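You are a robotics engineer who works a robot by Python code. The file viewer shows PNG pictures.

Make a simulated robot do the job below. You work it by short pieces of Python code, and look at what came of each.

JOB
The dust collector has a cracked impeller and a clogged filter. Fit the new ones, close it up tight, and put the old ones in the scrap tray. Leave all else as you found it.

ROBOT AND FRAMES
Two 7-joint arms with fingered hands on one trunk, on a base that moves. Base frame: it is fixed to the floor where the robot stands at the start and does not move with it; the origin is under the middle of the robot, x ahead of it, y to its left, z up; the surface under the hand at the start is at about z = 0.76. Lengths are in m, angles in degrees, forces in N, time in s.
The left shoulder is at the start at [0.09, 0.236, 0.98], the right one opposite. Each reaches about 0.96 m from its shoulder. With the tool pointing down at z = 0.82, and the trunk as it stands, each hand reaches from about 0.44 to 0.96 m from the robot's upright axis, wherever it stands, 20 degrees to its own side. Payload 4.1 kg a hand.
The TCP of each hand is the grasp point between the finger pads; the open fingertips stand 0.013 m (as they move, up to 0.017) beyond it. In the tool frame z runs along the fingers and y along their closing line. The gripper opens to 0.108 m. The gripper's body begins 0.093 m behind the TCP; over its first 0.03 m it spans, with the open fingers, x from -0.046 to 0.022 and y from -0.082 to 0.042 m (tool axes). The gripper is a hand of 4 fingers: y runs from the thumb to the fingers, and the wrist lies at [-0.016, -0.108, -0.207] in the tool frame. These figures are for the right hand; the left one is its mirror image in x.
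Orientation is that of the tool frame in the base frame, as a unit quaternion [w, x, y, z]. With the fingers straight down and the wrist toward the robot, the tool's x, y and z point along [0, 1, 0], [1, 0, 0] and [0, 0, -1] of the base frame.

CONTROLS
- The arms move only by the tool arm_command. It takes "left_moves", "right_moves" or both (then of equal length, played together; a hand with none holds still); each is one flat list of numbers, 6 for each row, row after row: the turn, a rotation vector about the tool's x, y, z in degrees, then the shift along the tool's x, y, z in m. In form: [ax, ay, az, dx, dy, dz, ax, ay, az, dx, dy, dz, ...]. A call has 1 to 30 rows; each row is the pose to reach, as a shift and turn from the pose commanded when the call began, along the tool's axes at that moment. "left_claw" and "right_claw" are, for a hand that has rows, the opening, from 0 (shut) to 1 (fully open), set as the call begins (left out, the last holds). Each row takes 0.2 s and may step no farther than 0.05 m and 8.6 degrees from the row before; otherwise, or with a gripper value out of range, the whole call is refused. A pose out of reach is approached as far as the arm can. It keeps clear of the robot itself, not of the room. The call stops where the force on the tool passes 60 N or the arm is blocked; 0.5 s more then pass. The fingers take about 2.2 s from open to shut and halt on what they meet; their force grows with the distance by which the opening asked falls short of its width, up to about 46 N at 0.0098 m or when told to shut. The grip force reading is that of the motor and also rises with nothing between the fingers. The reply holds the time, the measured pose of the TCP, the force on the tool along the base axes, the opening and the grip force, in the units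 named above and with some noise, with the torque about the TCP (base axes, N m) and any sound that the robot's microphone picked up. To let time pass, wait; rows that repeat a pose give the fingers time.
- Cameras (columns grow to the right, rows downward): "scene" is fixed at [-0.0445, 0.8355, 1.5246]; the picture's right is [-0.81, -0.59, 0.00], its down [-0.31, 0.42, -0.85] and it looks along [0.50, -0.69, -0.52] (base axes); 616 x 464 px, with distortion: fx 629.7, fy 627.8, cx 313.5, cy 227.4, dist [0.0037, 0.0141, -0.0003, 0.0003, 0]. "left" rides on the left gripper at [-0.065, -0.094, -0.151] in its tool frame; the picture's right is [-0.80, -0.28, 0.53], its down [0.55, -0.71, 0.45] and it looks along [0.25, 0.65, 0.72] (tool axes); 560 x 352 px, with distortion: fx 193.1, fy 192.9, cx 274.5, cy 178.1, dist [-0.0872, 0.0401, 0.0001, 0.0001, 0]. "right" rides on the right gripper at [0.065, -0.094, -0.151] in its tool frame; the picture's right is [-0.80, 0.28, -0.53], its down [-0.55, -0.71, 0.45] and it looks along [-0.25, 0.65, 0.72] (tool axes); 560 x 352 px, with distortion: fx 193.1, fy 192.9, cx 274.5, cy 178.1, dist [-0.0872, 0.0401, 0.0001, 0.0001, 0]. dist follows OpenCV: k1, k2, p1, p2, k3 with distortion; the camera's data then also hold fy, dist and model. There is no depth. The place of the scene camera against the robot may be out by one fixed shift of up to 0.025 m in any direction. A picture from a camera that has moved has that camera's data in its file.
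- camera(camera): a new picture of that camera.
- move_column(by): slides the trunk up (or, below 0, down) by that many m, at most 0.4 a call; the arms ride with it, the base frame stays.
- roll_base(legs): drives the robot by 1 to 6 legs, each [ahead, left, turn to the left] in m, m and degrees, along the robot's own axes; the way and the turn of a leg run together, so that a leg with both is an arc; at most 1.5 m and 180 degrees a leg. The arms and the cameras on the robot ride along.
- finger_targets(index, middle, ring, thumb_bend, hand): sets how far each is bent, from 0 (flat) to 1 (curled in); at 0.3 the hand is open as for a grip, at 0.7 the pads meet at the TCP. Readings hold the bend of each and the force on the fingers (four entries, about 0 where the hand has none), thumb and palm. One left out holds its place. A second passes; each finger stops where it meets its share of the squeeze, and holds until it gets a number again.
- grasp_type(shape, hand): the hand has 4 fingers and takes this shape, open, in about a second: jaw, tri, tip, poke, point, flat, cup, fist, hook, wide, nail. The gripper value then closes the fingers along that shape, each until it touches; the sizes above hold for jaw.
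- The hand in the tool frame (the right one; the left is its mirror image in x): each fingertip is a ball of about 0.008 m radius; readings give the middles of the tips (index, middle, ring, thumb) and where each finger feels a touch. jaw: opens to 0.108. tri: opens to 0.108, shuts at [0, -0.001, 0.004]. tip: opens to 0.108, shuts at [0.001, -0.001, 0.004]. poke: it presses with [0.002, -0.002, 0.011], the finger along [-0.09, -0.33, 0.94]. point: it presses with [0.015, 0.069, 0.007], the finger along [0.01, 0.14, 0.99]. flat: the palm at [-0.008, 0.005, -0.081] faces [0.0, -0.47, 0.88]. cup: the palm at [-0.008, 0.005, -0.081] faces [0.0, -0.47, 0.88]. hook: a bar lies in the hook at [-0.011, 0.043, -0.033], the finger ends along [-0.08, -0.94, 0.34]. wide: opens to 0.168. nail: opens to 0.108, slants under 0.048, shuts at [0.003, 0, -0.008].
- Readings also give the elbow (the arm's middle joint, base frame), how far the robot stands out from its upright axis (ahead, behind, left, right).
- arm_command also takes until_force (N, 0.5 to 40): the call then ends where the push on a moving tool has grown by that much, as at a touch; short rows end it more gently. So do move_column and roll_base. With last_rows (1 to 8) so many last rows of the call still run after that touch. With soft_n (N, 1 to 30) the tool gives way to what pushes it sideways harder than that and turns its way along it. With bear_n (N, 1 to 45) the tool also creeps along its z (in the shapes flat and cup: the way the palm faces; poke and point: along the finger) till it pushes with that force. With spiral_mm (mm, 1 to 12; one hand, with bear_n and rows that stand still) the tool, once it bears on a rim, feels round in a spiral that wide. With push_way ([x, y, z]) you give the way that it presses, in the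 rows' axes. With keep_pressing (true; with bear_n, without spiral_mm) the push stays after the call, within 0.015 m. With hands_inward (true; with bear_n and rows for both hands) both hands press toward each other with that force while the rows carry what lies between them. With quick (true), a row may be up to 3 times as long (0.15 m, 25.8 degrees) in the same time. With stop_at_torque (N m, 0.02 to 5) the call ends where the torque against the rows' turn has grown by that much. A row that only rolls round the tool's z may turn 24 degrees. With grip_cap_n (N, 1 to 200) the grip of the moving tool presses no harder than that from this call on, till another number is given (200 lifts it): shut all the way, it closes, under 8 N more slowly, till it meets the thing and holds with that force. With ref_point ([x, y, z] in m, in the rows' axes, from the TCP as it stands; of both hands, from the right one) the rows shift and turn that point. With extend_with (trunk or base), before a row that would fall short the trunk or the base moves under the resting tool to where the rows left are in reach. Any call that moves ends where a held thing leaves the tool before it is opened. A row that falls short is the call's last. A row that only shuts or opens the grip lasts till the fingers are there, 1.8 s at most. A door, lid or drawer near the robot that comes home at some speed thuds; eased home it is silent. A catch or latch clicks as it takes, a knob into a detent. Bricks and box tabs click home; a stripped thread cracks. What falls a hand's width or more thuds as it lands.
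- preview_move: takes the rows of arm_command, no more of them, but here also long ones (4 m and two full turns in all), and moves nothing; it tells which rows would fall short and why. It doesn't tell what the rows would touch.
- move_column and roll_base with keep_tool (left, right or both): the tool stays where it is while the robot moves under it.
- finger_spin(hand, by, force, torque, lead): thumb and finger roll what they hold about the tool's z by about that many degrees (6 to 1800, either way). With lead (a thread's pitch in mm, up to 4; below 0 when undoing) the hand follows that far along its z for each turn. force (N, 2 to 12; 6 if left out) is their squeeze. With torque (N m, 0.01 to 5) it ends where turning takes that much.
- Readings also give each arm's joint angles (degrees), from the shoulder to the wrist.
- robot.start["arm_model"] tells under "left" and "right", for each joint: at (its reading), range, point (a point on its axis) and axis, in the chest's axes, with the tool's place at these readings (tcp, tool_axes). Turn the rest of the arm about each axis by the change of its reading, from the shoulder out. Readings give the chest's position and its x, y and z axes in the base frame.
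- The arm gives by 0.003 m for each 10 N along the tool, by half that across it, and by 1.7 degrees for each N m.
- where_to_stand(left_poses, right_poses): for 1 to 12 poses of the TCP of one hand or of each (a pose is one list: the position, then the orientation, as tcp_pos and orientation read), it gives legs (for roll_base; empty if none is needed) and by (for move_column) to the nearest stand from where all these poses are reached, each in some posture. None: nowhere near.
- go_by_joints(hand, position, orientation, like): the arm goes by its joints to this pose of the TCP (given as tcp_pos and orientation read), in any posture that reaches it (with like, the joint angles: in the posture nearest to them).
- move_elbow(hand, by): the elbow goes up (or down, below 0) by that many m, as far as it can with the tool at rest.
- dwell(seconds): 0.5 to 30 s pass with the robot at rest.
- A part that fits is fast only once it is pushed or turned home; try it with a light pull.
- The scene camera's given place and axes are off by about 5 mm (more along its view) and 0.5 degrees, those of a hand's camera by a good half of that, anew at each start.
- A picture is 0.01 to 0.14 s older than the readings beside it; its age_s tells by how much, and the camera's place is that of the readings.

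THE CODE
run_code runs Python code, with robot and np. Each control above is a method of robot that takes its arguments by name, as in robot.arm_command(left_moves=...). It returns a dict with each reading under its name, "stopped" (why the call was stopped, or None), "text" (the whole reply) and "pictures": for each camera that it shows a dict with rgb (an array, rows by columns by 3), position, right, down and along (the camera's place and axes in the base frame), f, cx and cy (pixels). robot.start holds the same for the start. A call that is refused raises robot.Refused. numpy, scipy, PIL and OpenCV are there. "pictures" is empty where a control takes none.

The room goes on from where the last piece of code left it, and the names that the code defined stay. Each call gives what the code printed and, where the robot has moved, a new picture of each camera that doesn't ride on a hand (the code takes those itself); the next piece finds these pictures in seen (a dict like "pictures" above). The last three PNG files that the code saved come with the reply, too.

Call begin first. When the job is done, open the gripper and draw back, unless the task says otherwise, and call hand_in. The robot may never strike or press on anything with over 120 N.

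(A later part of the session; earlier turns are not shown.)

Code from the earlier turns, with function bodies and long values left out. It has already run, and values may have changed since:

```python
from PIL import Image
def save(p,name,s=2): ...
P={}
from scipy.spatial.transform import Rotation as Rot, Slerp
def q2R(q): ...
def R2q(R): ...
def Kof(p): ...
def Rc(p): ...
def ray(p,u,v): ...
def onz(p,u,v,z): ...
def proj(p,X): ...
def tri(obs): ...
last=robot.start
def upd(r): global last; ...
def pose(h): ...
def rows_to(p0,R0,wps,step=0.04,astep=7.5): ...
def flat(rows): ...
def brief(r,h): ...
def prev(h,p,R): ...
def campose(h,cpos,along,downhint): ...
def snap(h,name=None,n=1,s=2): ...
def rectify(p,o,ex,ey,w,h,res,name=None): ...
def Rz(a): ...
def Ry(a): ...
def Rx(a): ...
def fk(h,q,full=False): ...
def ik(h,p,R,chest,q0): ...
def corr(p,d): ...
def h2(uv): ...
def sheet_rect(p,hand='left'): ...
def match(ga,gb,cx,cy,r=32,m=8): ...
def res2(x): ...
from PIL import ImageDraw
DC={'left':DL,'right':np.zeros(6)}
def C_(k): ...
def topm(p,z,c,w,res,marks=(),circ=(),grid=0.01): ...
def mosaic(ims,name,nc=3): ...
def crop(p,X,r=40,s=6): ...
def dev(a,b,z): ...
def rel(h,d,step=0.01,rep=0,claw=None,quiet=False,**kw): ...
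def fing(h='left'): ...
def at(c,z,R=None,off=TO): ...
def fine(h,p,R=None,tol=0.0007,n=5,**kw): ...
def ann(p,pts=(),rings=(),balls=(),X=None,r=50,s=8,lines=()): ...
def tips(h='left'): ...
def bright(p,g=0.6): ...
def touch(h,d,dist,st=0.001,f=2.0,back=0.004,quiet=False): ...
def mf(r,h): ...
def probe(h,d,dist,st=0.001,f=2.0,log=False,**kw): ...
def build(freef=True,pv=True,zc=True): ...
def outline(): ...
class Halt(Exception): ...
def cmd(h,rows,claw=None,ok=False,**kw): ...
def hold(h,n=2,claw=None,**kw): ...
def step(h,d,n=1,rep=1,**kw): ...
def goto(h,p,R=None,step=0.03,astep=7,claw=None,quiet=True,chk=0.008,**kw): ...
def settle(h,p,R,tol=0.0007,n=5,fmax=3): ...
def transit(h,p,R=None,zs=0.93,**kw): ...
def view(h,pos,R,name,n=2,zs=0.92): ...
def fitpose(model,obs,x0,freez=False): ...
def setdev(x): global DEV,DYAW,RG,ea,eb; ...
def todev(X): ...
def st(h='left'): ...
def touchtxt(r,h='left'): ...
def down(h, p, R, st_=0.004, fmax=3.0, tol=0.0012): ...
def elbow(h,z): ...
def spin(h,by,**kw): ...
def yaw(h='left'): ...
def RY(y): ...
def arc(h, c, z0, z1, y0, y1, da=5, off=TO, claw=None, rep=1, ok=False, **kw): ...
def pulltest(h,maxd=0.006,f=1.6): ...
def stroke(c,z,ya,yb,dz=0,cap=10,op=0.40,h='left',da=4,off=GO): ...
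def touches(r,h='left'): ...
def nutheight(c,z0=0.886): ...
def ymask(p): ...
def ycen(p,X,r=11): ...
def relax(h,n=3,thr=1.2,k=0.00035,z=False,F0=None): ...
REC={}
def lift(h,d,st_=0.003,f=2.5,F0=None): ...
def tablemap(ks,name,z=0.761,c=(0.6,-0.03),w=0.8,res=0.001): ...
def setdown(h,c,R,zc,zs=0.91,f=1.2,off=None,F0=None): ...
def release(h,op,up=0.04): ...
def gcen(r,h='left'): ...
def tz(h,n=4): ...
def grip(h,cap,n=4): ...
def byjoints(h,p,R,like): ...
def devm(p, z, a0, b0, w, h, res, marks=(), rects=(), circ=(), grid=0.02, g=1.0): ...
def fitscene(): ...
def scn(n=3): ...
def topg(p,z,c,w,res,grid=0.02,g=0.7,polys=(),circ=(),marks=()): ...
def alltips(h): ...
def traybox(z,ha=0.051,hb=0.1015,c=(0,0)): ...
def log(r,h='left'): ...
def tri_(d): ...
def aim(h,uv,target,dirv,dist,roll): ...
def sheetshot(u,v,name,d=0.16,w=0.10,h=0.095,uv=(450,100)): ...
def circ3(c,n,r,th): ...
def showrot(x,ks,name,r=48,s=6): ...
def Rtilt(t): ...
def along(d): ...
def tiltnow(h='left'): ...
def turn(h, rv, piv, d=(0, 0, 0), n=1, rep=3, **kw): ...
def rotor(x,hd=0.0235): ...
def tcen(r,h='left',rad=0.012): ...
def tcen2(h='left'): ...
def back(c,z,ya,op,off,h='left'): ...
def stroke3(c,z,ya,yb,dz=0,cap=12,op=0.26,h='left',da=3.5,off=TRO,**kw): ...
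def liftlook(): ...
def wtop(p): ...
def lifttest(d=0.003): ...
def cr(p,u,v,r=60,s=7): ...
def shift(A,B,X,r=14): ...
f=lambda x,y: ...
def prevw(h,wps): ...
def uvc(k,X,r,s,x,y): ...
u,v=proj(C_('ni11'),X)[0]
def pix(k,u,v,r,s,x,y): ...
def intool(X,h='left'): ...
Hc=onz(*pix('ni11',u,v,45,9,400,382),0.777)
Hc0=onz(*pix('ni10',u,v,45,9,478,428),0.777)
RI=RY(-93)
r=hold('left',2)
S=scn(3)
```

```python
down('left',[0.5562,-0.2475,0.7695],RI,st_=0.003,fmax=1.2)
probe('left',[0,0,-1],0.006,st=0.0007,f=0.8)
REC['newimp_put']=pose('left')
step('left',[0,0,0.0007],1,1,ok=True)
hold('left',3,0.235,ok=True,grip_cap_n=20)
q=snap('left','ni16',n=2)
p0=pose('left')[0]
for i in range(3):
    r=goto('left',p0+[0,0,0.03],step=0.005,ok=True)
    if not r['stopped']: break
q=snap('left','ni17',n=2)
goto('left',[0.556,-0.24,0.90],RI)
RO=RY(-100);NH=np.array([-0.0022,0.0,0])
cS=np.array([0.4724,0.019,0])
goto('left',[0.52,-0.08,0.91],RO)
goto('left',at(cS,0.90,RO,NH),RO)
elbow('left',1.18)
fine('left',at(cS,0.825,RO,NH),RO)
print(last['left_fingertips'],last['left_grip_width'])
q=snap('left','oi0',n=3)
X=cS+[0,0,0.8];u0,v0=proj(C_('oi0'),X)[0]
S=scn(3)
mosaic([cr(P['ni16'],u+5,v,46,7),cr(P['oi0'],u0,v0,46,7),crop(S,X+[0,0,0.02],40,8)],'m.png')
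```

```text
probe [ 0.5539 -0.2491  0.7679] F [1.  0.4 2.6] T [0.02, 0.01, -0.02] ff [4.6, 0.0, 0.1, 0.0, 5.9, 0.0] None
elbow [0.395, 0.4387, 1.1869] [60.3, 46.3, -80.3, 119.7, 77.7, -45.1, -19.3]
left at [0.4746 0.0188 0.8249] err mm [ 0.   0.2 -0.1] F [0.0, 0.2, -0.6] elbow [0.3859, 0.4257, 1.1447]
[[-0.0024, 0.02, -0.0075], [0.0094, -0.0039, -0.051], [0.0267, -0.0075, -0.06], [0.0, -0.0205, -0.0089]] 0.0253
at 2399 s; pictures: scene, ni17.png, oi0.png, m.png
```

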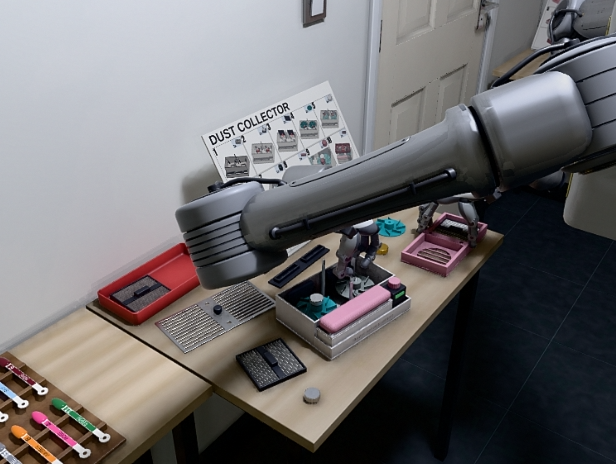

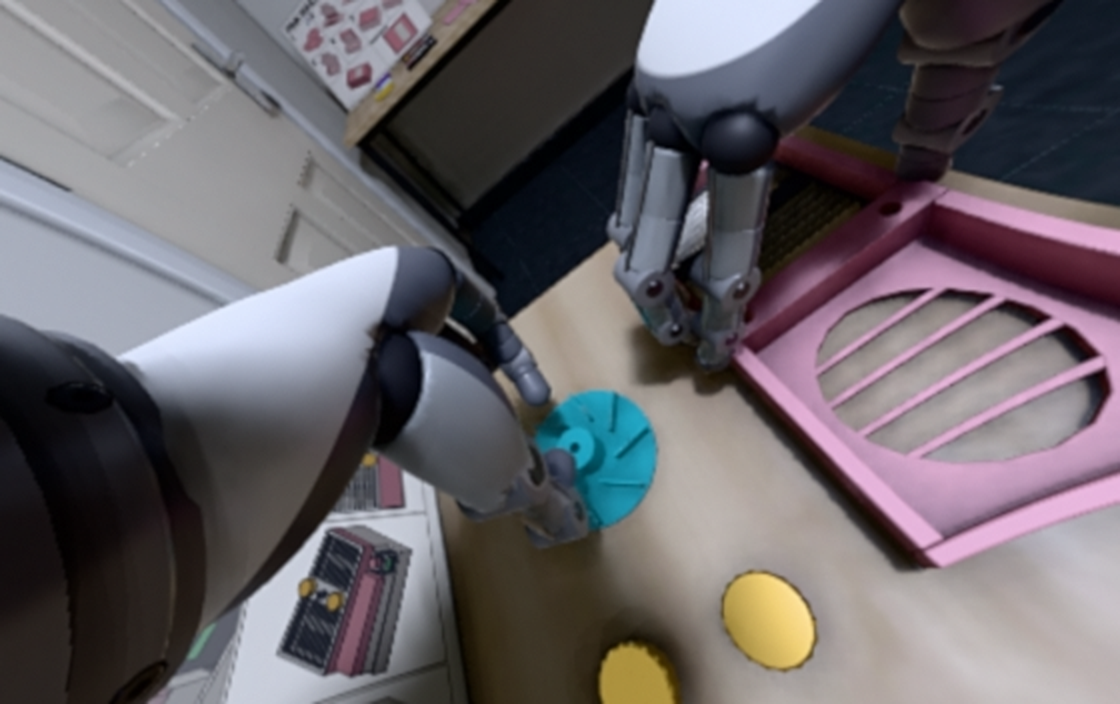

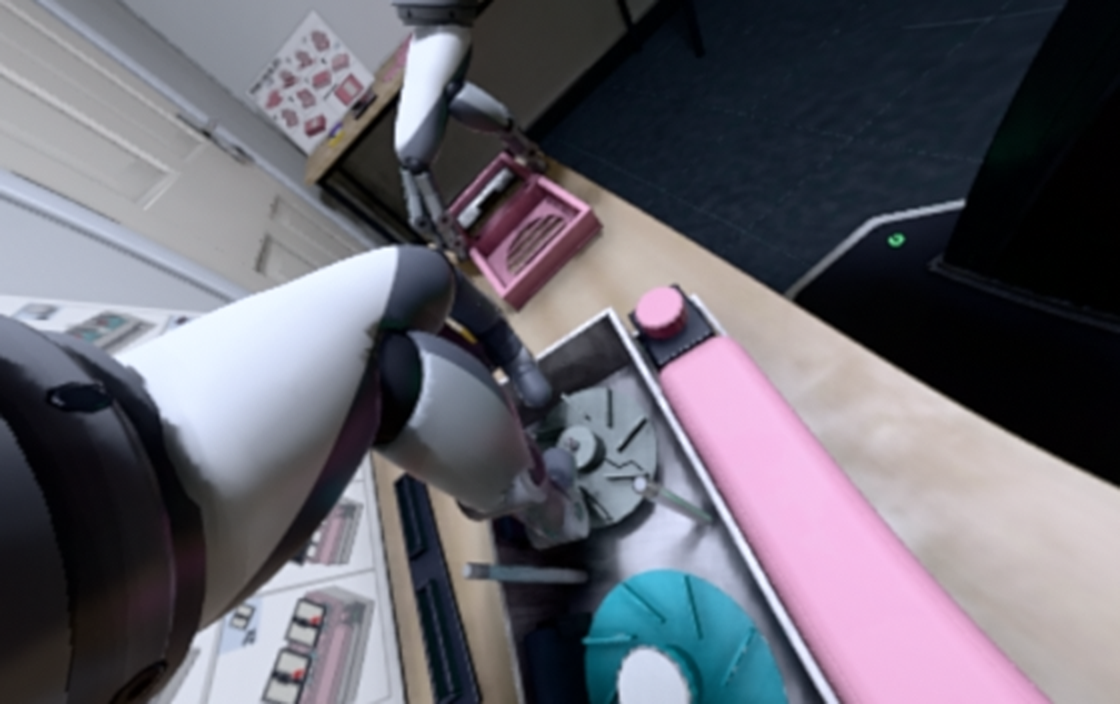

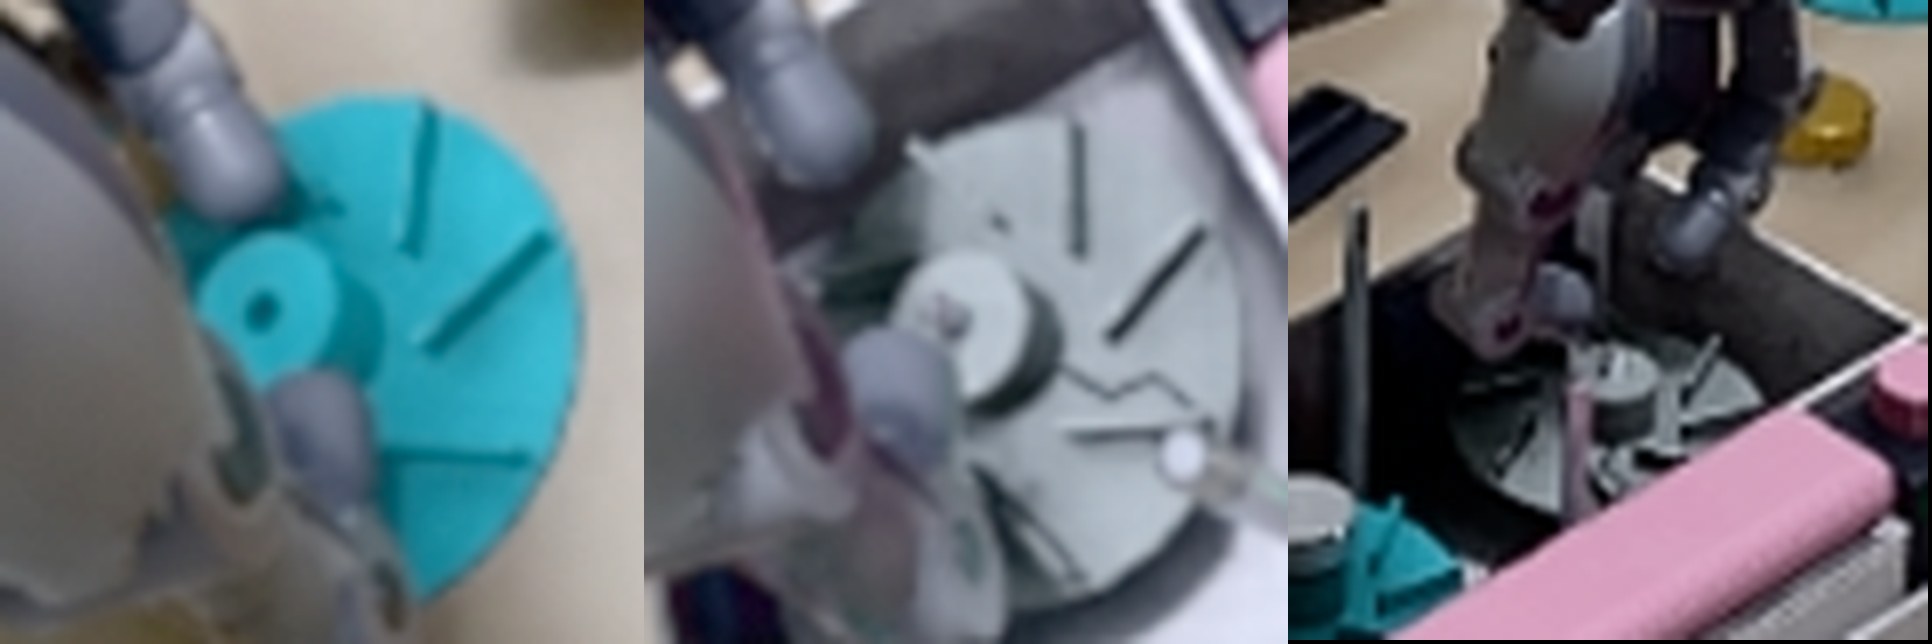

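```python
DCl=DC['left'];print(DCl)
def toolcam(k):
    # picture with camera data in the tool frame (mean mount, independent of pose noise)
    q=dict(P[k]);q.update(CAMT);return q
ks=[k for k in ('b1','b2','b3','ni1','ni2','ni3','ni8','ni9','w6','w7') if 'tool' in P[k]]
acc={n:[] for n in ('position','right','down','along')}
for k in ks:
    q=C_(k);p,R=P[k]['tool']
    acc['position'].append(R.T@(np.array(q['position'])-p))
    for n in ('right','down','along'): acc[n].append(R.T@np.array(q[n]))
CAMT={n:np.mean(v,0) for n,v in acc.items()}
print(CAMT,np.std(acc['position'],0),np.std(acc['along'],0))
def tooltop(k,z,c=(0,0),w=0.09,res=0.00015,circ=(0.0105,0.019,0.038),g=0.8):
    q=bright(toolcam(k),g)
    im=Image.fromarray(rectify(q,[c[0]+w/2,c[1]+w/2,z],[-1,0,0],[0,-1,0],w,w,res));d=ImageDraw.Draw(im);m=w/2/res
    for r in circ: d.ellipse([m-r/res,m-r/res,m+r/res,m+r/res],outline=(255,0,0))
    d.line([m-5,m,m+5,m],fill=(255,0,0));d.line([m,m-5,m,m+5],fill=(255,0,0));d.text((4,4),'%s z=%.4f'%(k,z),fill=(255,255,0))
    return im
mosaic([tooltop('ni14',-0.0104,(-0.002,0)),tooltop('ni17',0.0205,(-0.002,0)),tooltop('oi0',0.0189,(-0.002,0)),tooltop('ni14',0.0004,(-0.002,0)),tooltop('ni17',0.0313,(-0.002,0)),tooltop('oi0',0.0297,(-0.002,0))],'m.png')
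```

```text
[-0.0004  0.0005  0.0029 -0.0011  0.0037  0.0048]
{'position': array([-0.0648, -0.0917, -0.1472]), 'right': array([-0.796 , -0.2884,  0.5321]), 'down': array([ 0.5527, -0.7047,  0.4449]), 'along': array([0.2467, 0.6483, 0.7203])} [0.001  0.0009 0.0009] [0.0016 0.0009 0.0008]
at 2399 s; pictures: m.png
```

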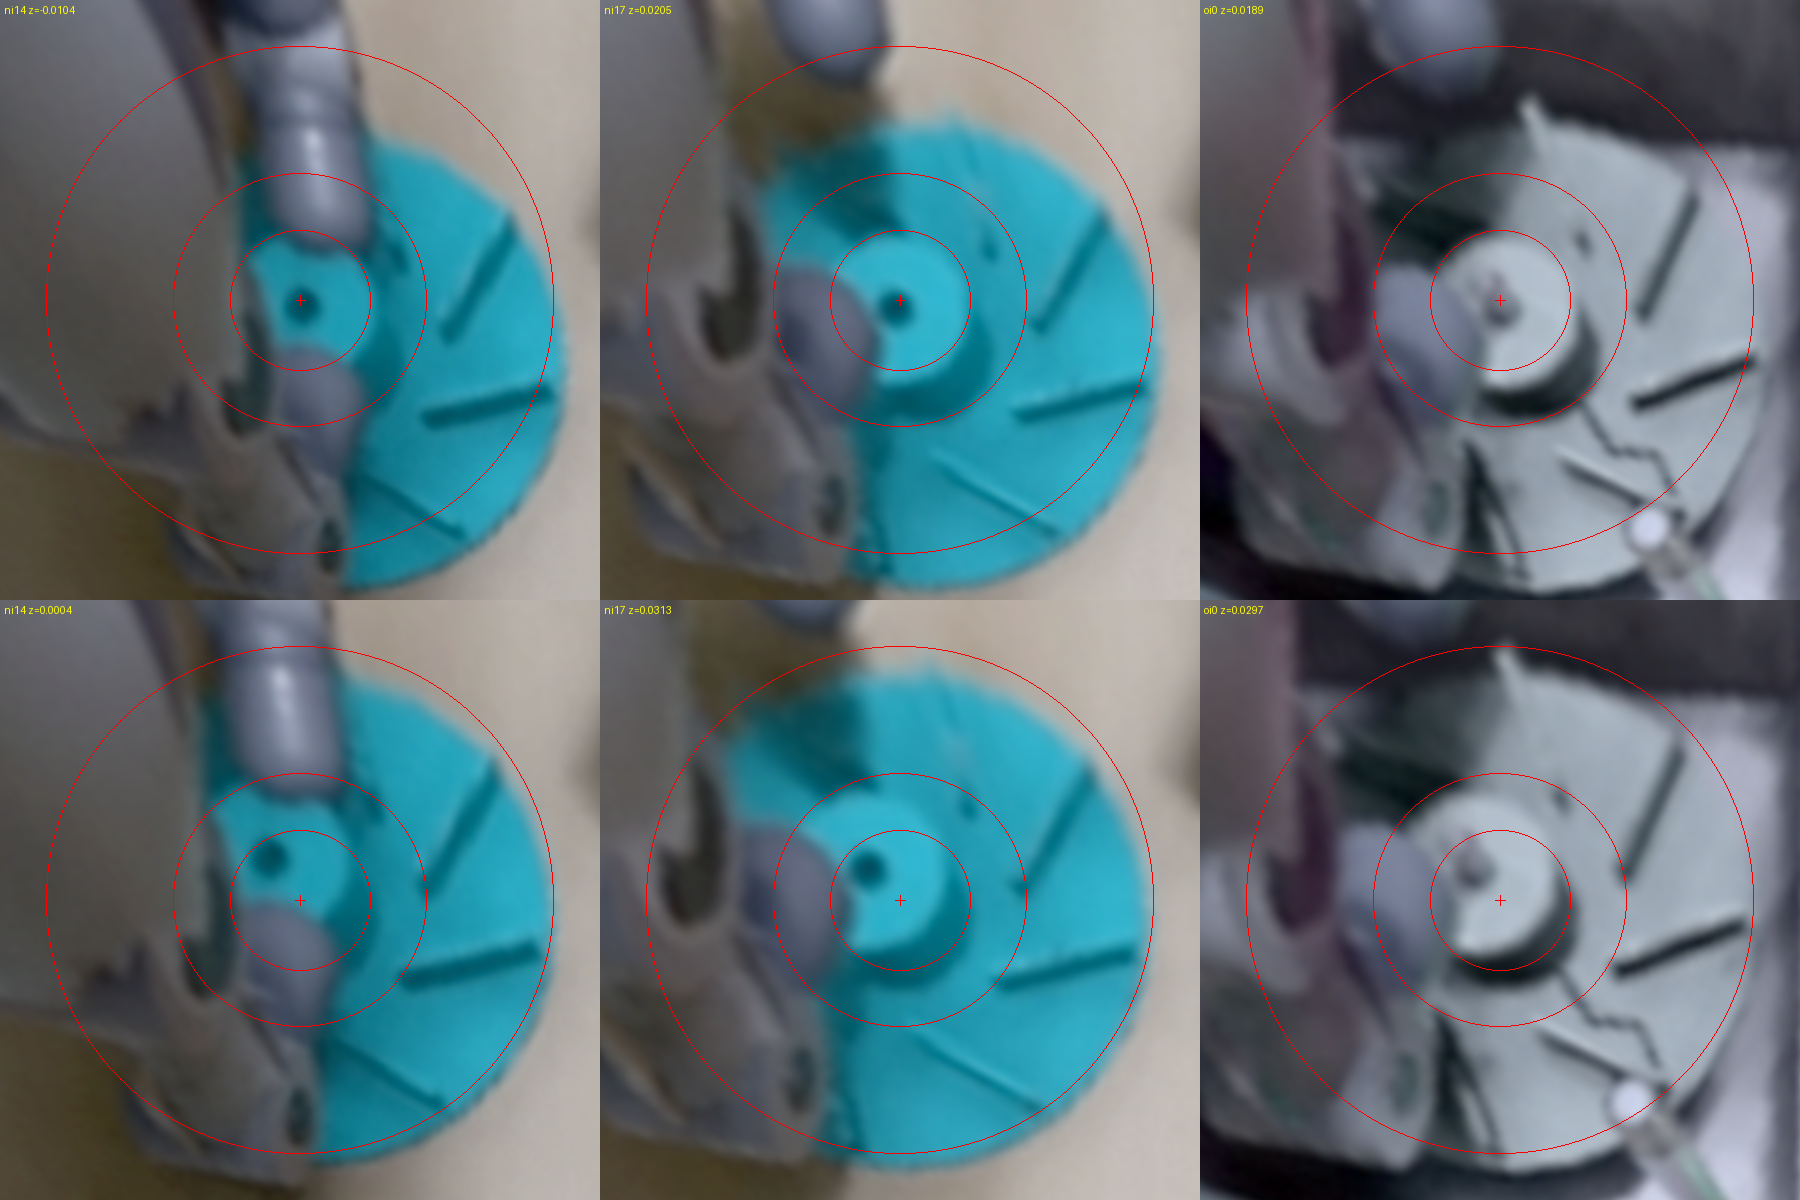

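```python
RO=RY(-95.5);cS=np.array([0.4724,0.0194,0])
fine('left',at(cS,0.818,RO,NH),RO)
ok=down('left',at(cS,0.803,RO,NH),RO,st_=0.003,fmax=1.2)
print(ok,settle('left',at(cS,0.8025,RO,NH),RO,fmax=1.2)*1000)
q=snap('left','oi1',n=2);z1=pose('left')[0][2]
def probexy(h,p,R,zmin,st=0.0008,f=0.9,log_=True,**kw):
    # go down in short steps, steering x,y back to p; stop at first touch
    f0=mf(hold(h,5),h)
    while True:
        p0,R0=pose(h)
        if p0[2]<=zmin: print('zmin reached',p0);return False
        e=np.array([0.4*(p[0]-p0[0]),0.4*(p[1]-p0[1]),-st])
        rv=np.degrees(Rot.from_matrix(R0.T@R).as_rotvec())*0.3
        row=list(rv)+list(R0.T@e);r=cmd(h,[row]*4,**kw);F=mf(r,h)-f0
        if log_: print('  ',r[h+'_tcp_pos'],F.round(1),r[h+'_finger forces'])
        if F[2]>f or np.linalg.norm(F[:2])>1.8 or r['stopped']: return True
probexy('left',at(cS,0.8,RO,NH),RO,0.7935)
touchtxt(last);print(last['left_fingertips'])
q=snap('left','oi2',n=2);z2=pose('left')[0][2]
mosaic([tooltop('ni12',-0.0102,(-0.002,0)),tooltop('oi1',z1-0.806,(-0.002,0)),tooltop('oi2',z2-0.806,(-0.002,0))],'m.png')
```

```text
left at [0.4742 0.0192 0.8183] err mm [-0.4  0.   0.3] F [-0.3, 0.6, -0.6] elbow [0.3775, 0.4268, 1.1337]
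True [ 0.5101 -0.8891  2.2   ]
   [0.4757, 0.0181, 0.8034] [-0.4 -0.1  0.3] [0.0, 0.0, 0.1, 0.0, 0.1, 0.0]
   [0.4747, 0.0175, 0.8026] [-0.1  0.1  0. ] [0.0, 0.0, 0.0, 0.1, 0.0, 0.0]
   [0.4729, 0.0196, 0.8005] [ 0.1 -0.2  0. ] [0.0, 0.1, 0.0, 0.0, 0.0, 0.1]
   [0.4731, 0.019, 0.8004] [-0.   0.2  0.2] [0.0, 0.0, 0.0, 0.0, 0.1, 0.0]
   [0.4731, 0.0214, 0.7998] [ 0.2 -0.5  0.2] [0.1, 0.1, 0.0, 0.0, 0.0, 0.0]
   [0.4763, 0.0198, 0.7991] [0.1 0.1 0.3] [0.0, 0.1, 0.0, 0.0, 0.1, 0.0]
   [0.4733, 0.0192, 0.797] [-0.1  0.3  0. ] [0.0, 0.1, 0.0, 0.0, 0.0, 0.1]
   [0.4753, 0.0187, 0.7983] [-0.3 -0.2  0.8] [0.4, 0.0, 0.0, 0.0, 0.3, 0.0]
   [0.4761, 0.0187, 0.7968] [ 0.  -0.4  1.3] [1.1, 0.1, 0.1, 0.1, 0.4, 0.0]
left_touch: [[0.0028, 0.017, -0.0002], -, -, [0.0005, -0.0215, -0.0007]]
[[-0.0022, 0.0201, -0.0087], [0.0094, -0.0039, -0.051], [0.0267, -0.0075, -0.06], [0.0, -0.0205, -0.0089]]
at 2426 s; pictures: scene, oi1.png, oi2.png, m.png
```

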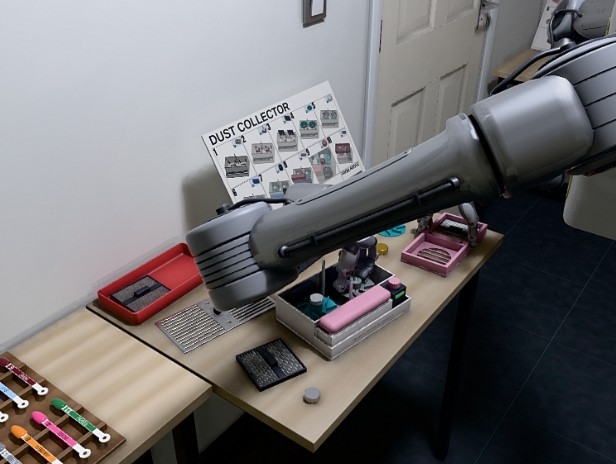

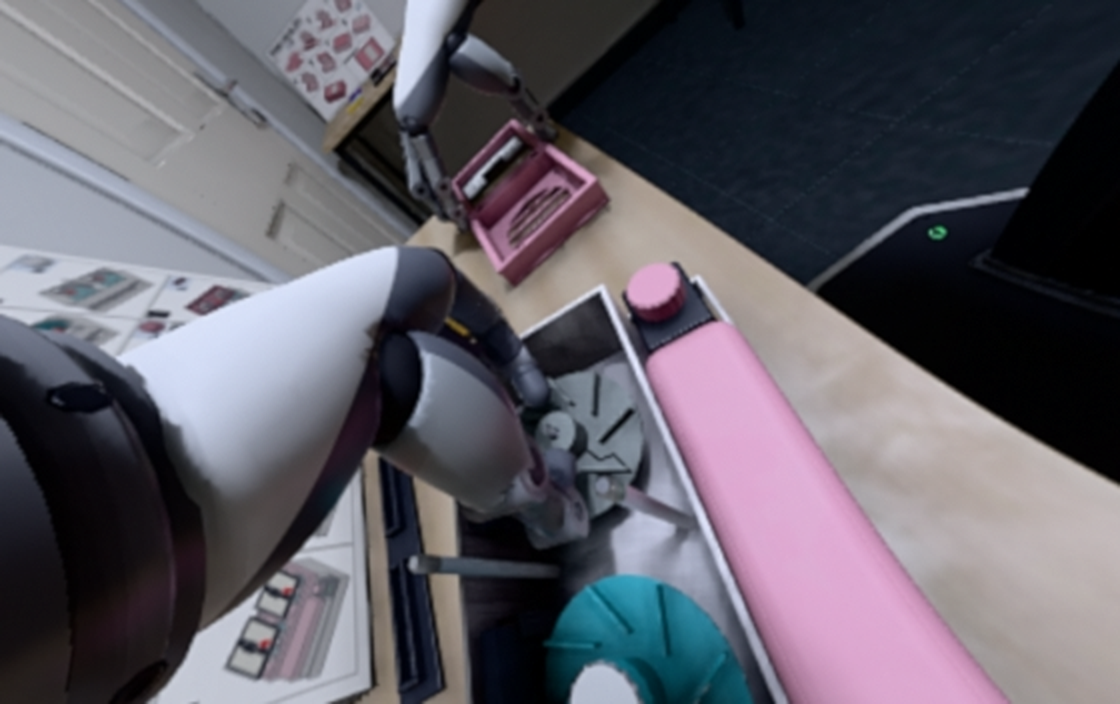

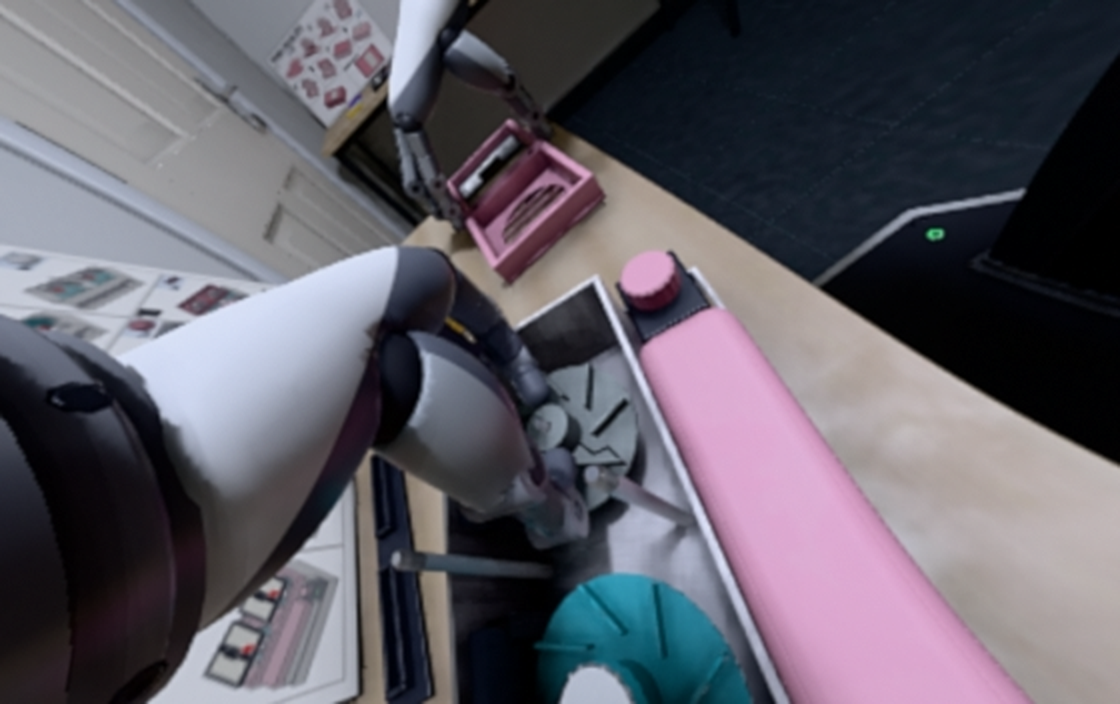

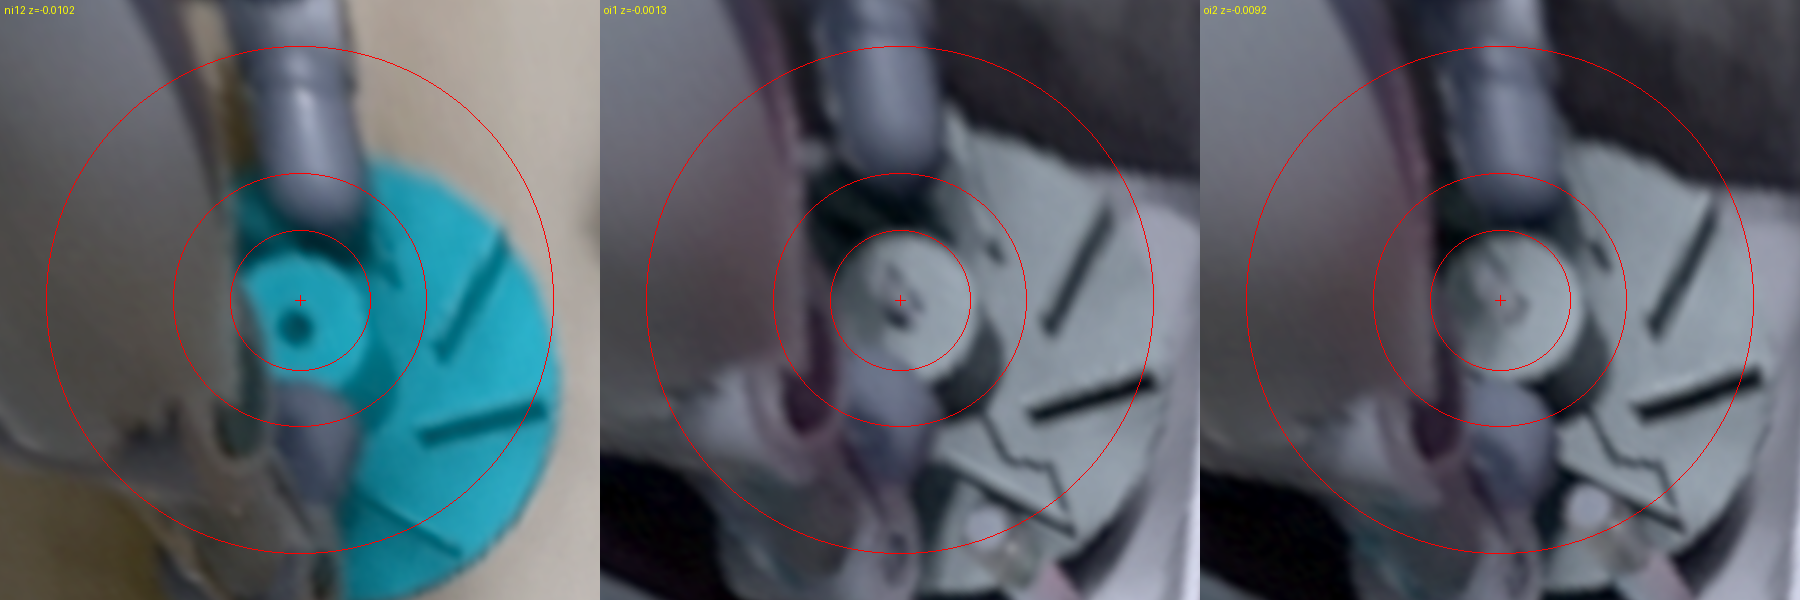

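```python
for i in range(3):
    p0=pose('left')[0]
    r=step('left',[0.5*(0.4748-p0[0]),0.5*(0.0192-p0[1]),-0.0005],1,4);log(r);touchtxt(r)
    if pose('left')[0][2]<0.7958 or mf(r,'left')[2]>2.0: break
q=snap('left','oi3',n=2);z3=pose('left')[0][2]
r=hold('left',8,0.0,grip_cap_n=5,ok=True);log(r);touchtxt(r);print(last['left_fingertips'])
q=snap('left','oi4',n=2);z4=pose('left')[0][2]
mosaic([tooltop('ni14',-0.0104,(-0.002,0)),tooltop('oi3',z3-0.806,(-0.002,0)),tooltop('oi4',z4-0.806,(-0.002,0))],'m.png')
```

```text
yaw -95.6 tcp [0.4735 0.019  0.7954] mid [0.473  0.0193 0.8038] mid_t [-0.5 -0.2 -8.4] w 0.0246 ff [0.0, 0.0, 0.1] 0.1 F [ 0.5 -0.   0.1] T [-0.03, 0.0, -0.04]
yaw -95.6 tcp [0.4735 0.019  0.7955] mid [0.4719 0.0193 0.8037] mid_t [-1.6 -0.1 -8.2] w 0.0164 ff [2.8, 0.0, 0.0] 4.9 F [0.3 0.1 0.1] T [-0.01, 0.0, -0.04]
left_touch: [[-0.0033, 0.011, -0.0066], -, -, [0.0002, -0.0119, -0.0058]]
[[-0.0023, 0.0162, -0.0073], [0.0094, -0.0029, -0.0596], [0.0275, -0.0057, -0.0683], [-0.0009, -0.0164, -0.0091]]
at 2430 s; pictures: scene, oi3.png, oi4.png, m.png
```

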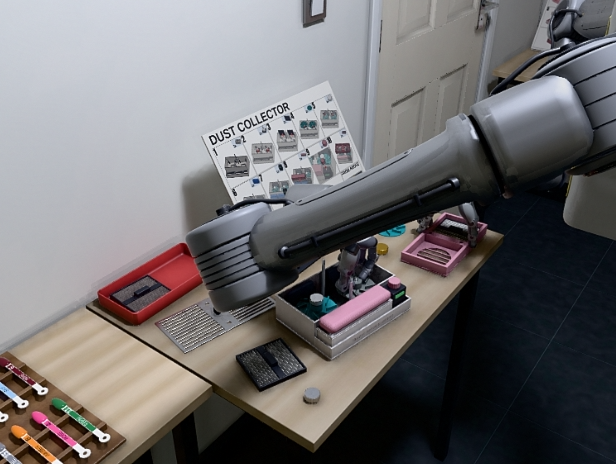

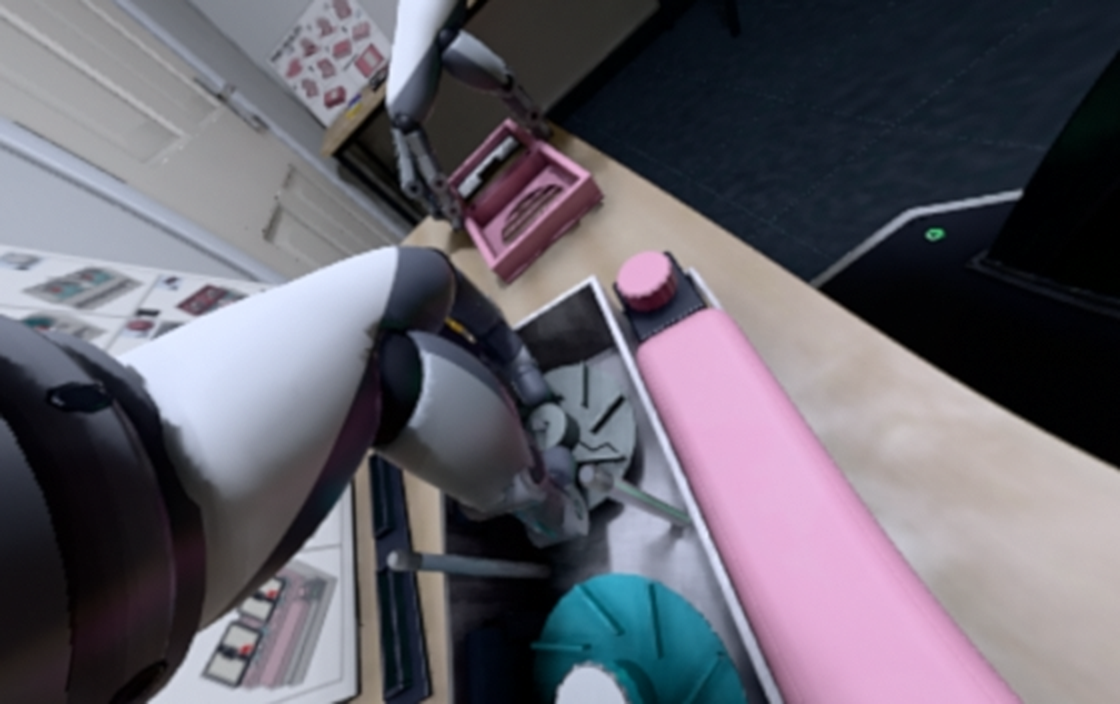

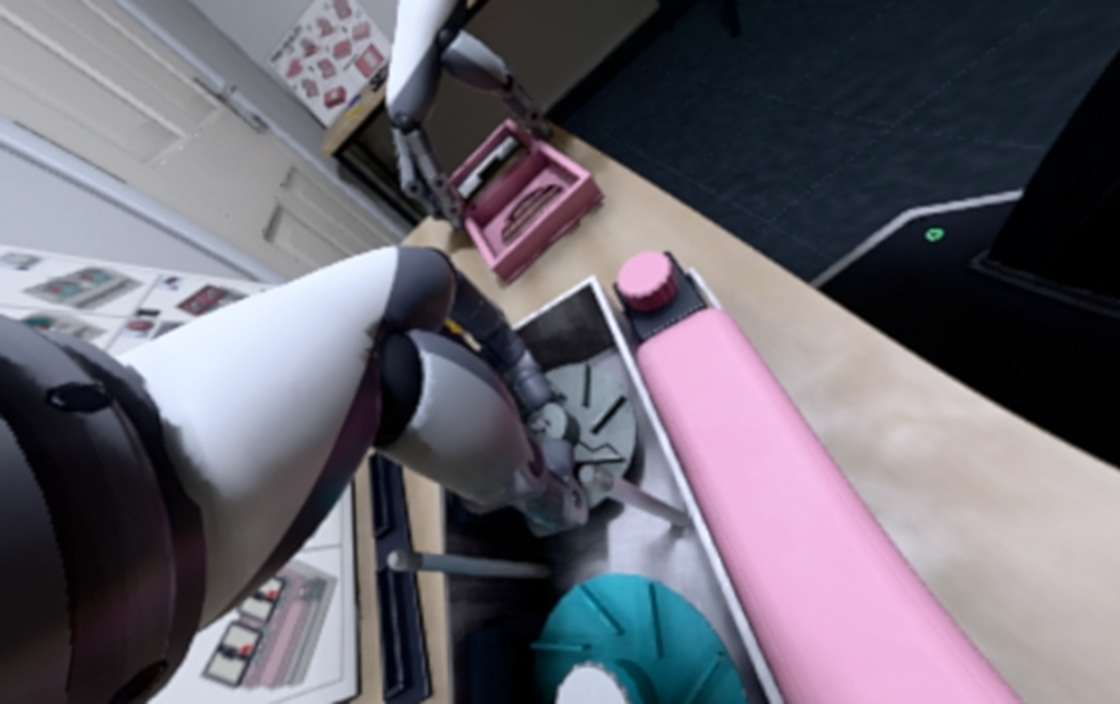

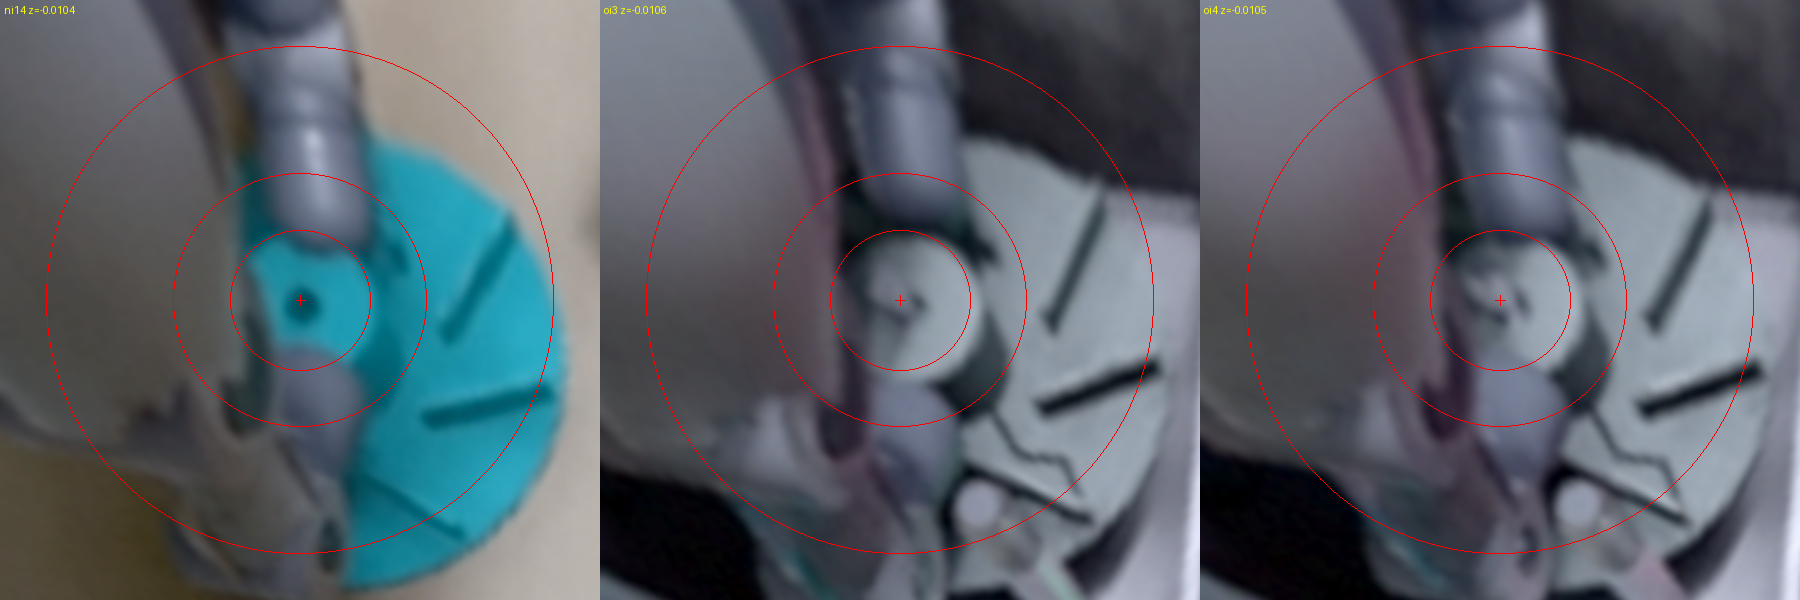

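```python
REC['oldimp_seated']=dict(pose=pose('left'),tips=last['left_fingertips'],touch=last['left_touch'])
TRJ=[]
r=step('left',[0,0,0.005],5,3,ok=True);log(r);touchtxt(r);TRJ.append(pose('left')[0])
q=snap('left','oi5',n=2)
r=step('left',[0,0,0.004],4,3,ok=True);log(r);touchtxt(r);TRJ.append(pose('left')[0])
q=snap('left','oi6',n=2)
mosaic([tooltop(k,-0.0105,(-0.002,0),g=0.65) for k in ('oi4','oi5','oi6')],'m.png')
```

```text
yaw -95.6 tcp [0.473  0.0191 0.8005] mid [0.4714 0.0194 0.8087] mid_t [-1.6 -0.1 -8.2] w 0.0168 ff [2.9, 0.1, 0.1] 4.0 F [ 0.5 -0.3 -0.6] T [0.0, -0.01, -0.02]
left_touch: [[-0.0031, 0.0107, -0.0078], -, -, [0.0004, -0.0123, -0.0072]]
yaw -95.6 tcp [0.4745 0.02   0.805 ] mid [0.4729 0.0203 0.8132] mid_t [-1.6 -0.1 -8.2] w 0.0172 ff [2.8, 0.0, 0.0] 3.8 F [ 0.1 -0.6  0. ] T [-0.02, -0.02, 0.01]
left_touch: [[-0.004, 0.0118, -0.0074], -, -, [-0.0005, -0.0123, -0.007]]
at 2434 s; pictures: scene, oi5.png, oi6.png, m.png
```

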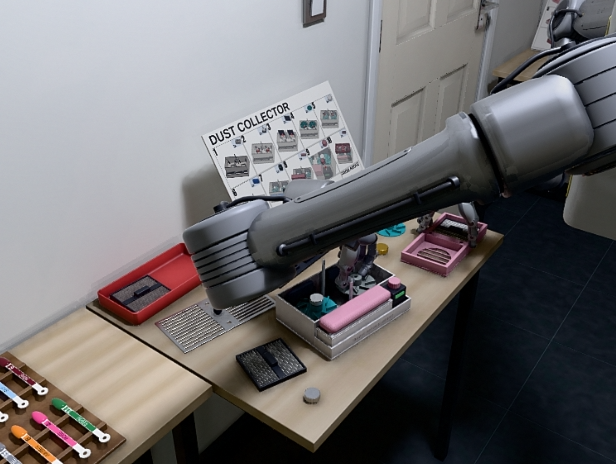

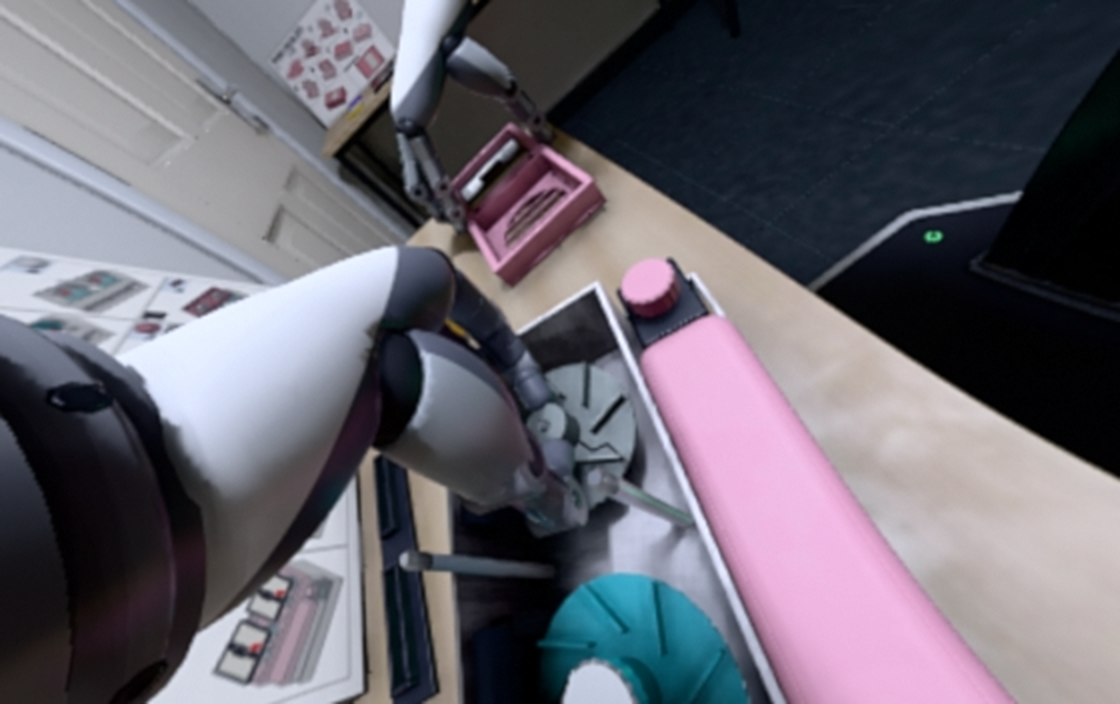

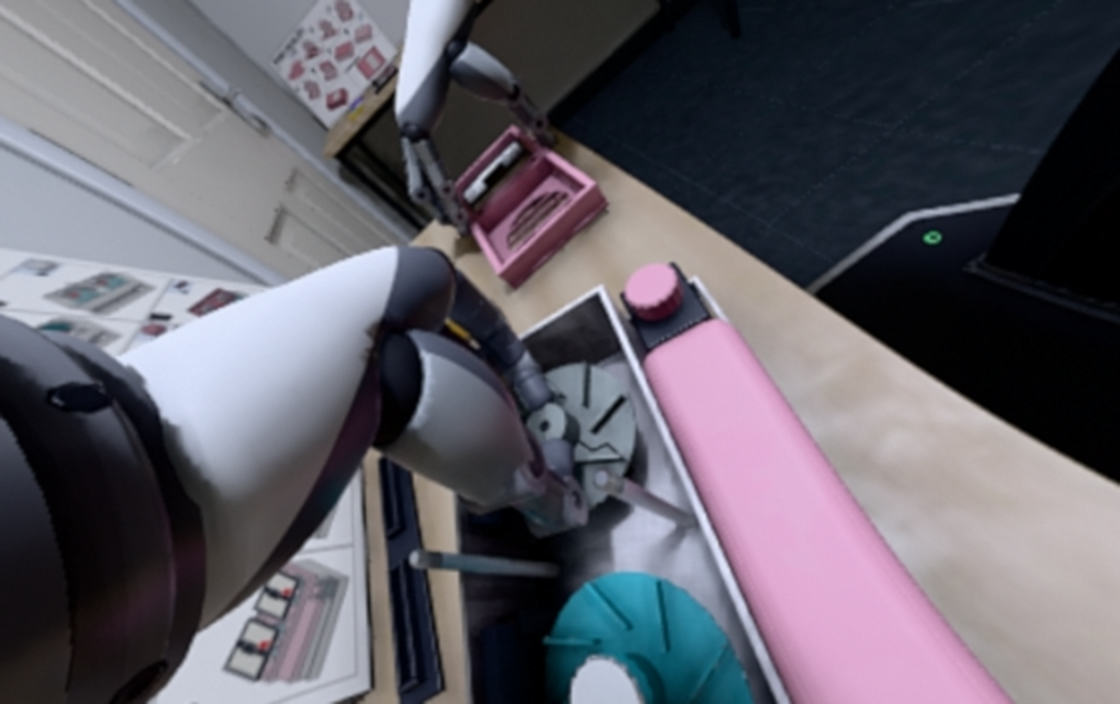

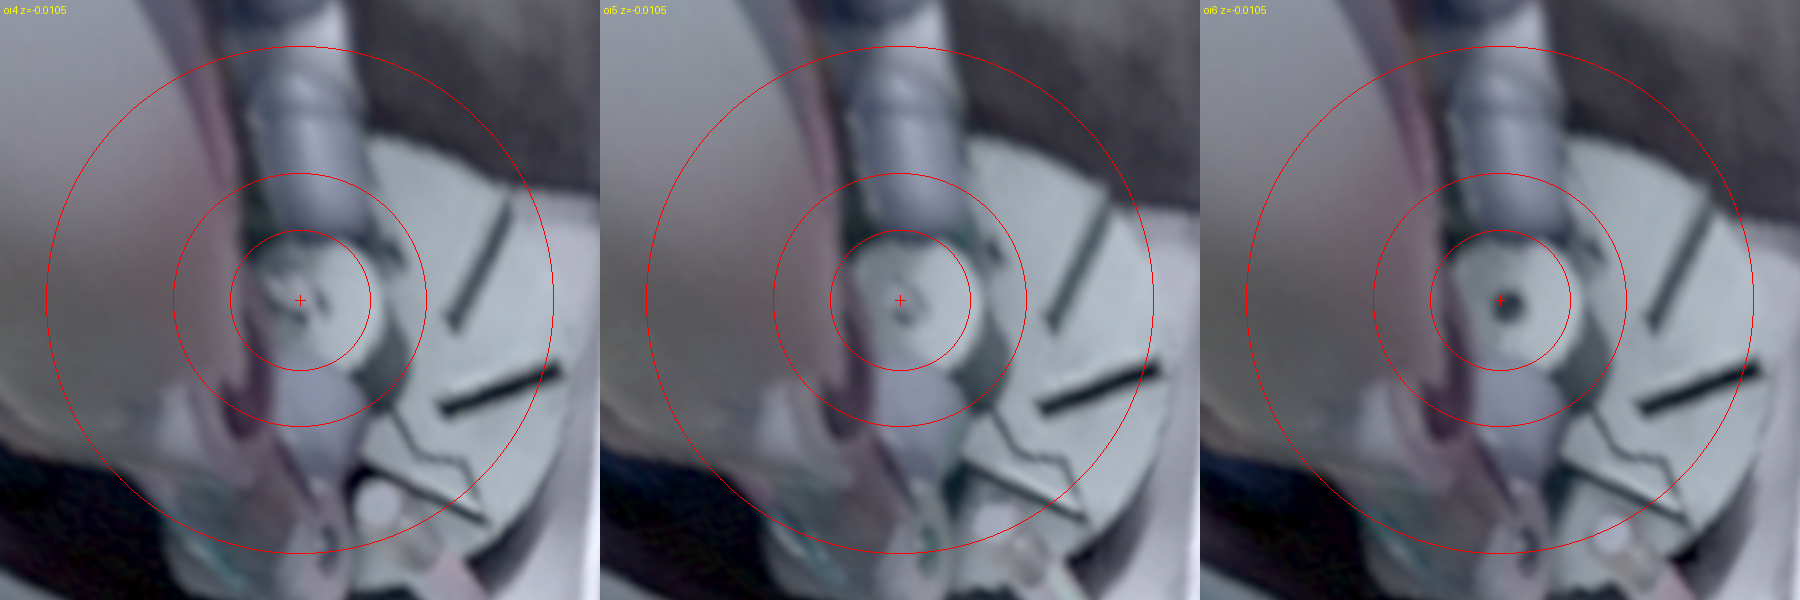

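```python
for i in range(4):
    p0=pose('left')[0]
    r=step('left',[0.3*(0.4740-p0[0]),0.3*(0.0192-p0[1]),0.005],4,3,ok=True);log(r);TRJ.append(pose('left')[0])
    if r['stopped'] or np.linalg.norm(mf(r,'left'))>1.5 or r['left_grip_width']<0.014: raise Halt('check')
q=snap('left','oi7',n=2)
r=step('left',[0,0,0.02],6,2);log(r)
r=step('left',[0,0,0.055],10,2);log(r)
q=snap('left','oi8',n=2)
elbow('left',1.19)
S=scn(4);P['SW8']=S;P['SW8']['h']='scene'
X=cS+[0,0,0.80]
mosaic([tooltop('oi7',-0.0105,(-0.002,0),g=0.65),crop(bright(P['SW7'],0.7),X,37,8),crop(bright(S,0.7),X,37,8)],'m.png')
```

```text
yaw -95.6 tcp [0.4738 0.0201 0.8103] mid [0.4722 0.0204 0.8185] mid_t [-1.6 -0.1 -8.2] w 0.0174 ff [2.8, 0.0, 0.0] 3.4 F [ 0.2 -0.1 -0.3] T [0.02, 0.0, 0.01]
yaw -95.6 tcp [0.4744 0.019  0.8142] mid [0.4728 0.0193 0.8224] mid_t [-1.6 -0.1 -8.2] w 0.0165 ff [2.4, 0.0, 0.0] 2.8 F [ 0.4 -0.1 -0.2] T [0.03, -0.02, -0.03]
yaw -95.6 tcp [0.4741 0.0186 0.8207] mid [0.4725 0.0189 0.8289] mid_t [-1.6 -0.1 -8.2] w 0.0169 ff [2.5, 0.0, 0.0] 2.9 F [ 0.1  0.  -0. ] T [-0.02, 0.02, 0.01]
yaw -95.6 tcp [0.4752 0.0185 0.825 ] mid [0.4736 0.0188 0.8332] mid_t [-1.6 -0.1 -8.2] w 0.0169 ff [2.6, 0.1, 0.0] 3.1 F [ 0.  -0.  -0.1] T [0.0, 0.05, 0.03]
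yaw -95.5 tcp [0.4734 0.0185 0.8456] mid [0.4718 0.0188 0.8538] mid_t [-1.6 -0.1 -8.2] w 0.0174 ff [2.5, 0.0, 0.1] 2.9 F [-0.3 -0.2  0. ] T [0.0, 0.0, -0.02]
yaw -95.5 tcp [0.4719 0.0178 0.9   ] mid [0.4703 0.0181 0.9082] mid_t [-1.6 -0.1 -8.2] w 0.0175 ff [2.5, 0.0, 0.0] 3.0 F [-0.3 -0.3 -0.1] T [-0.03, 0.01, 0.0]
elbow [0.3859, 0.4448, 1.1776] [57.3, 46.7, -78.7, 121.3, 71.2, -45.4, -12.5]
at 2446 s; pictures: scene, oi7.png, oi8.png, m.png
```

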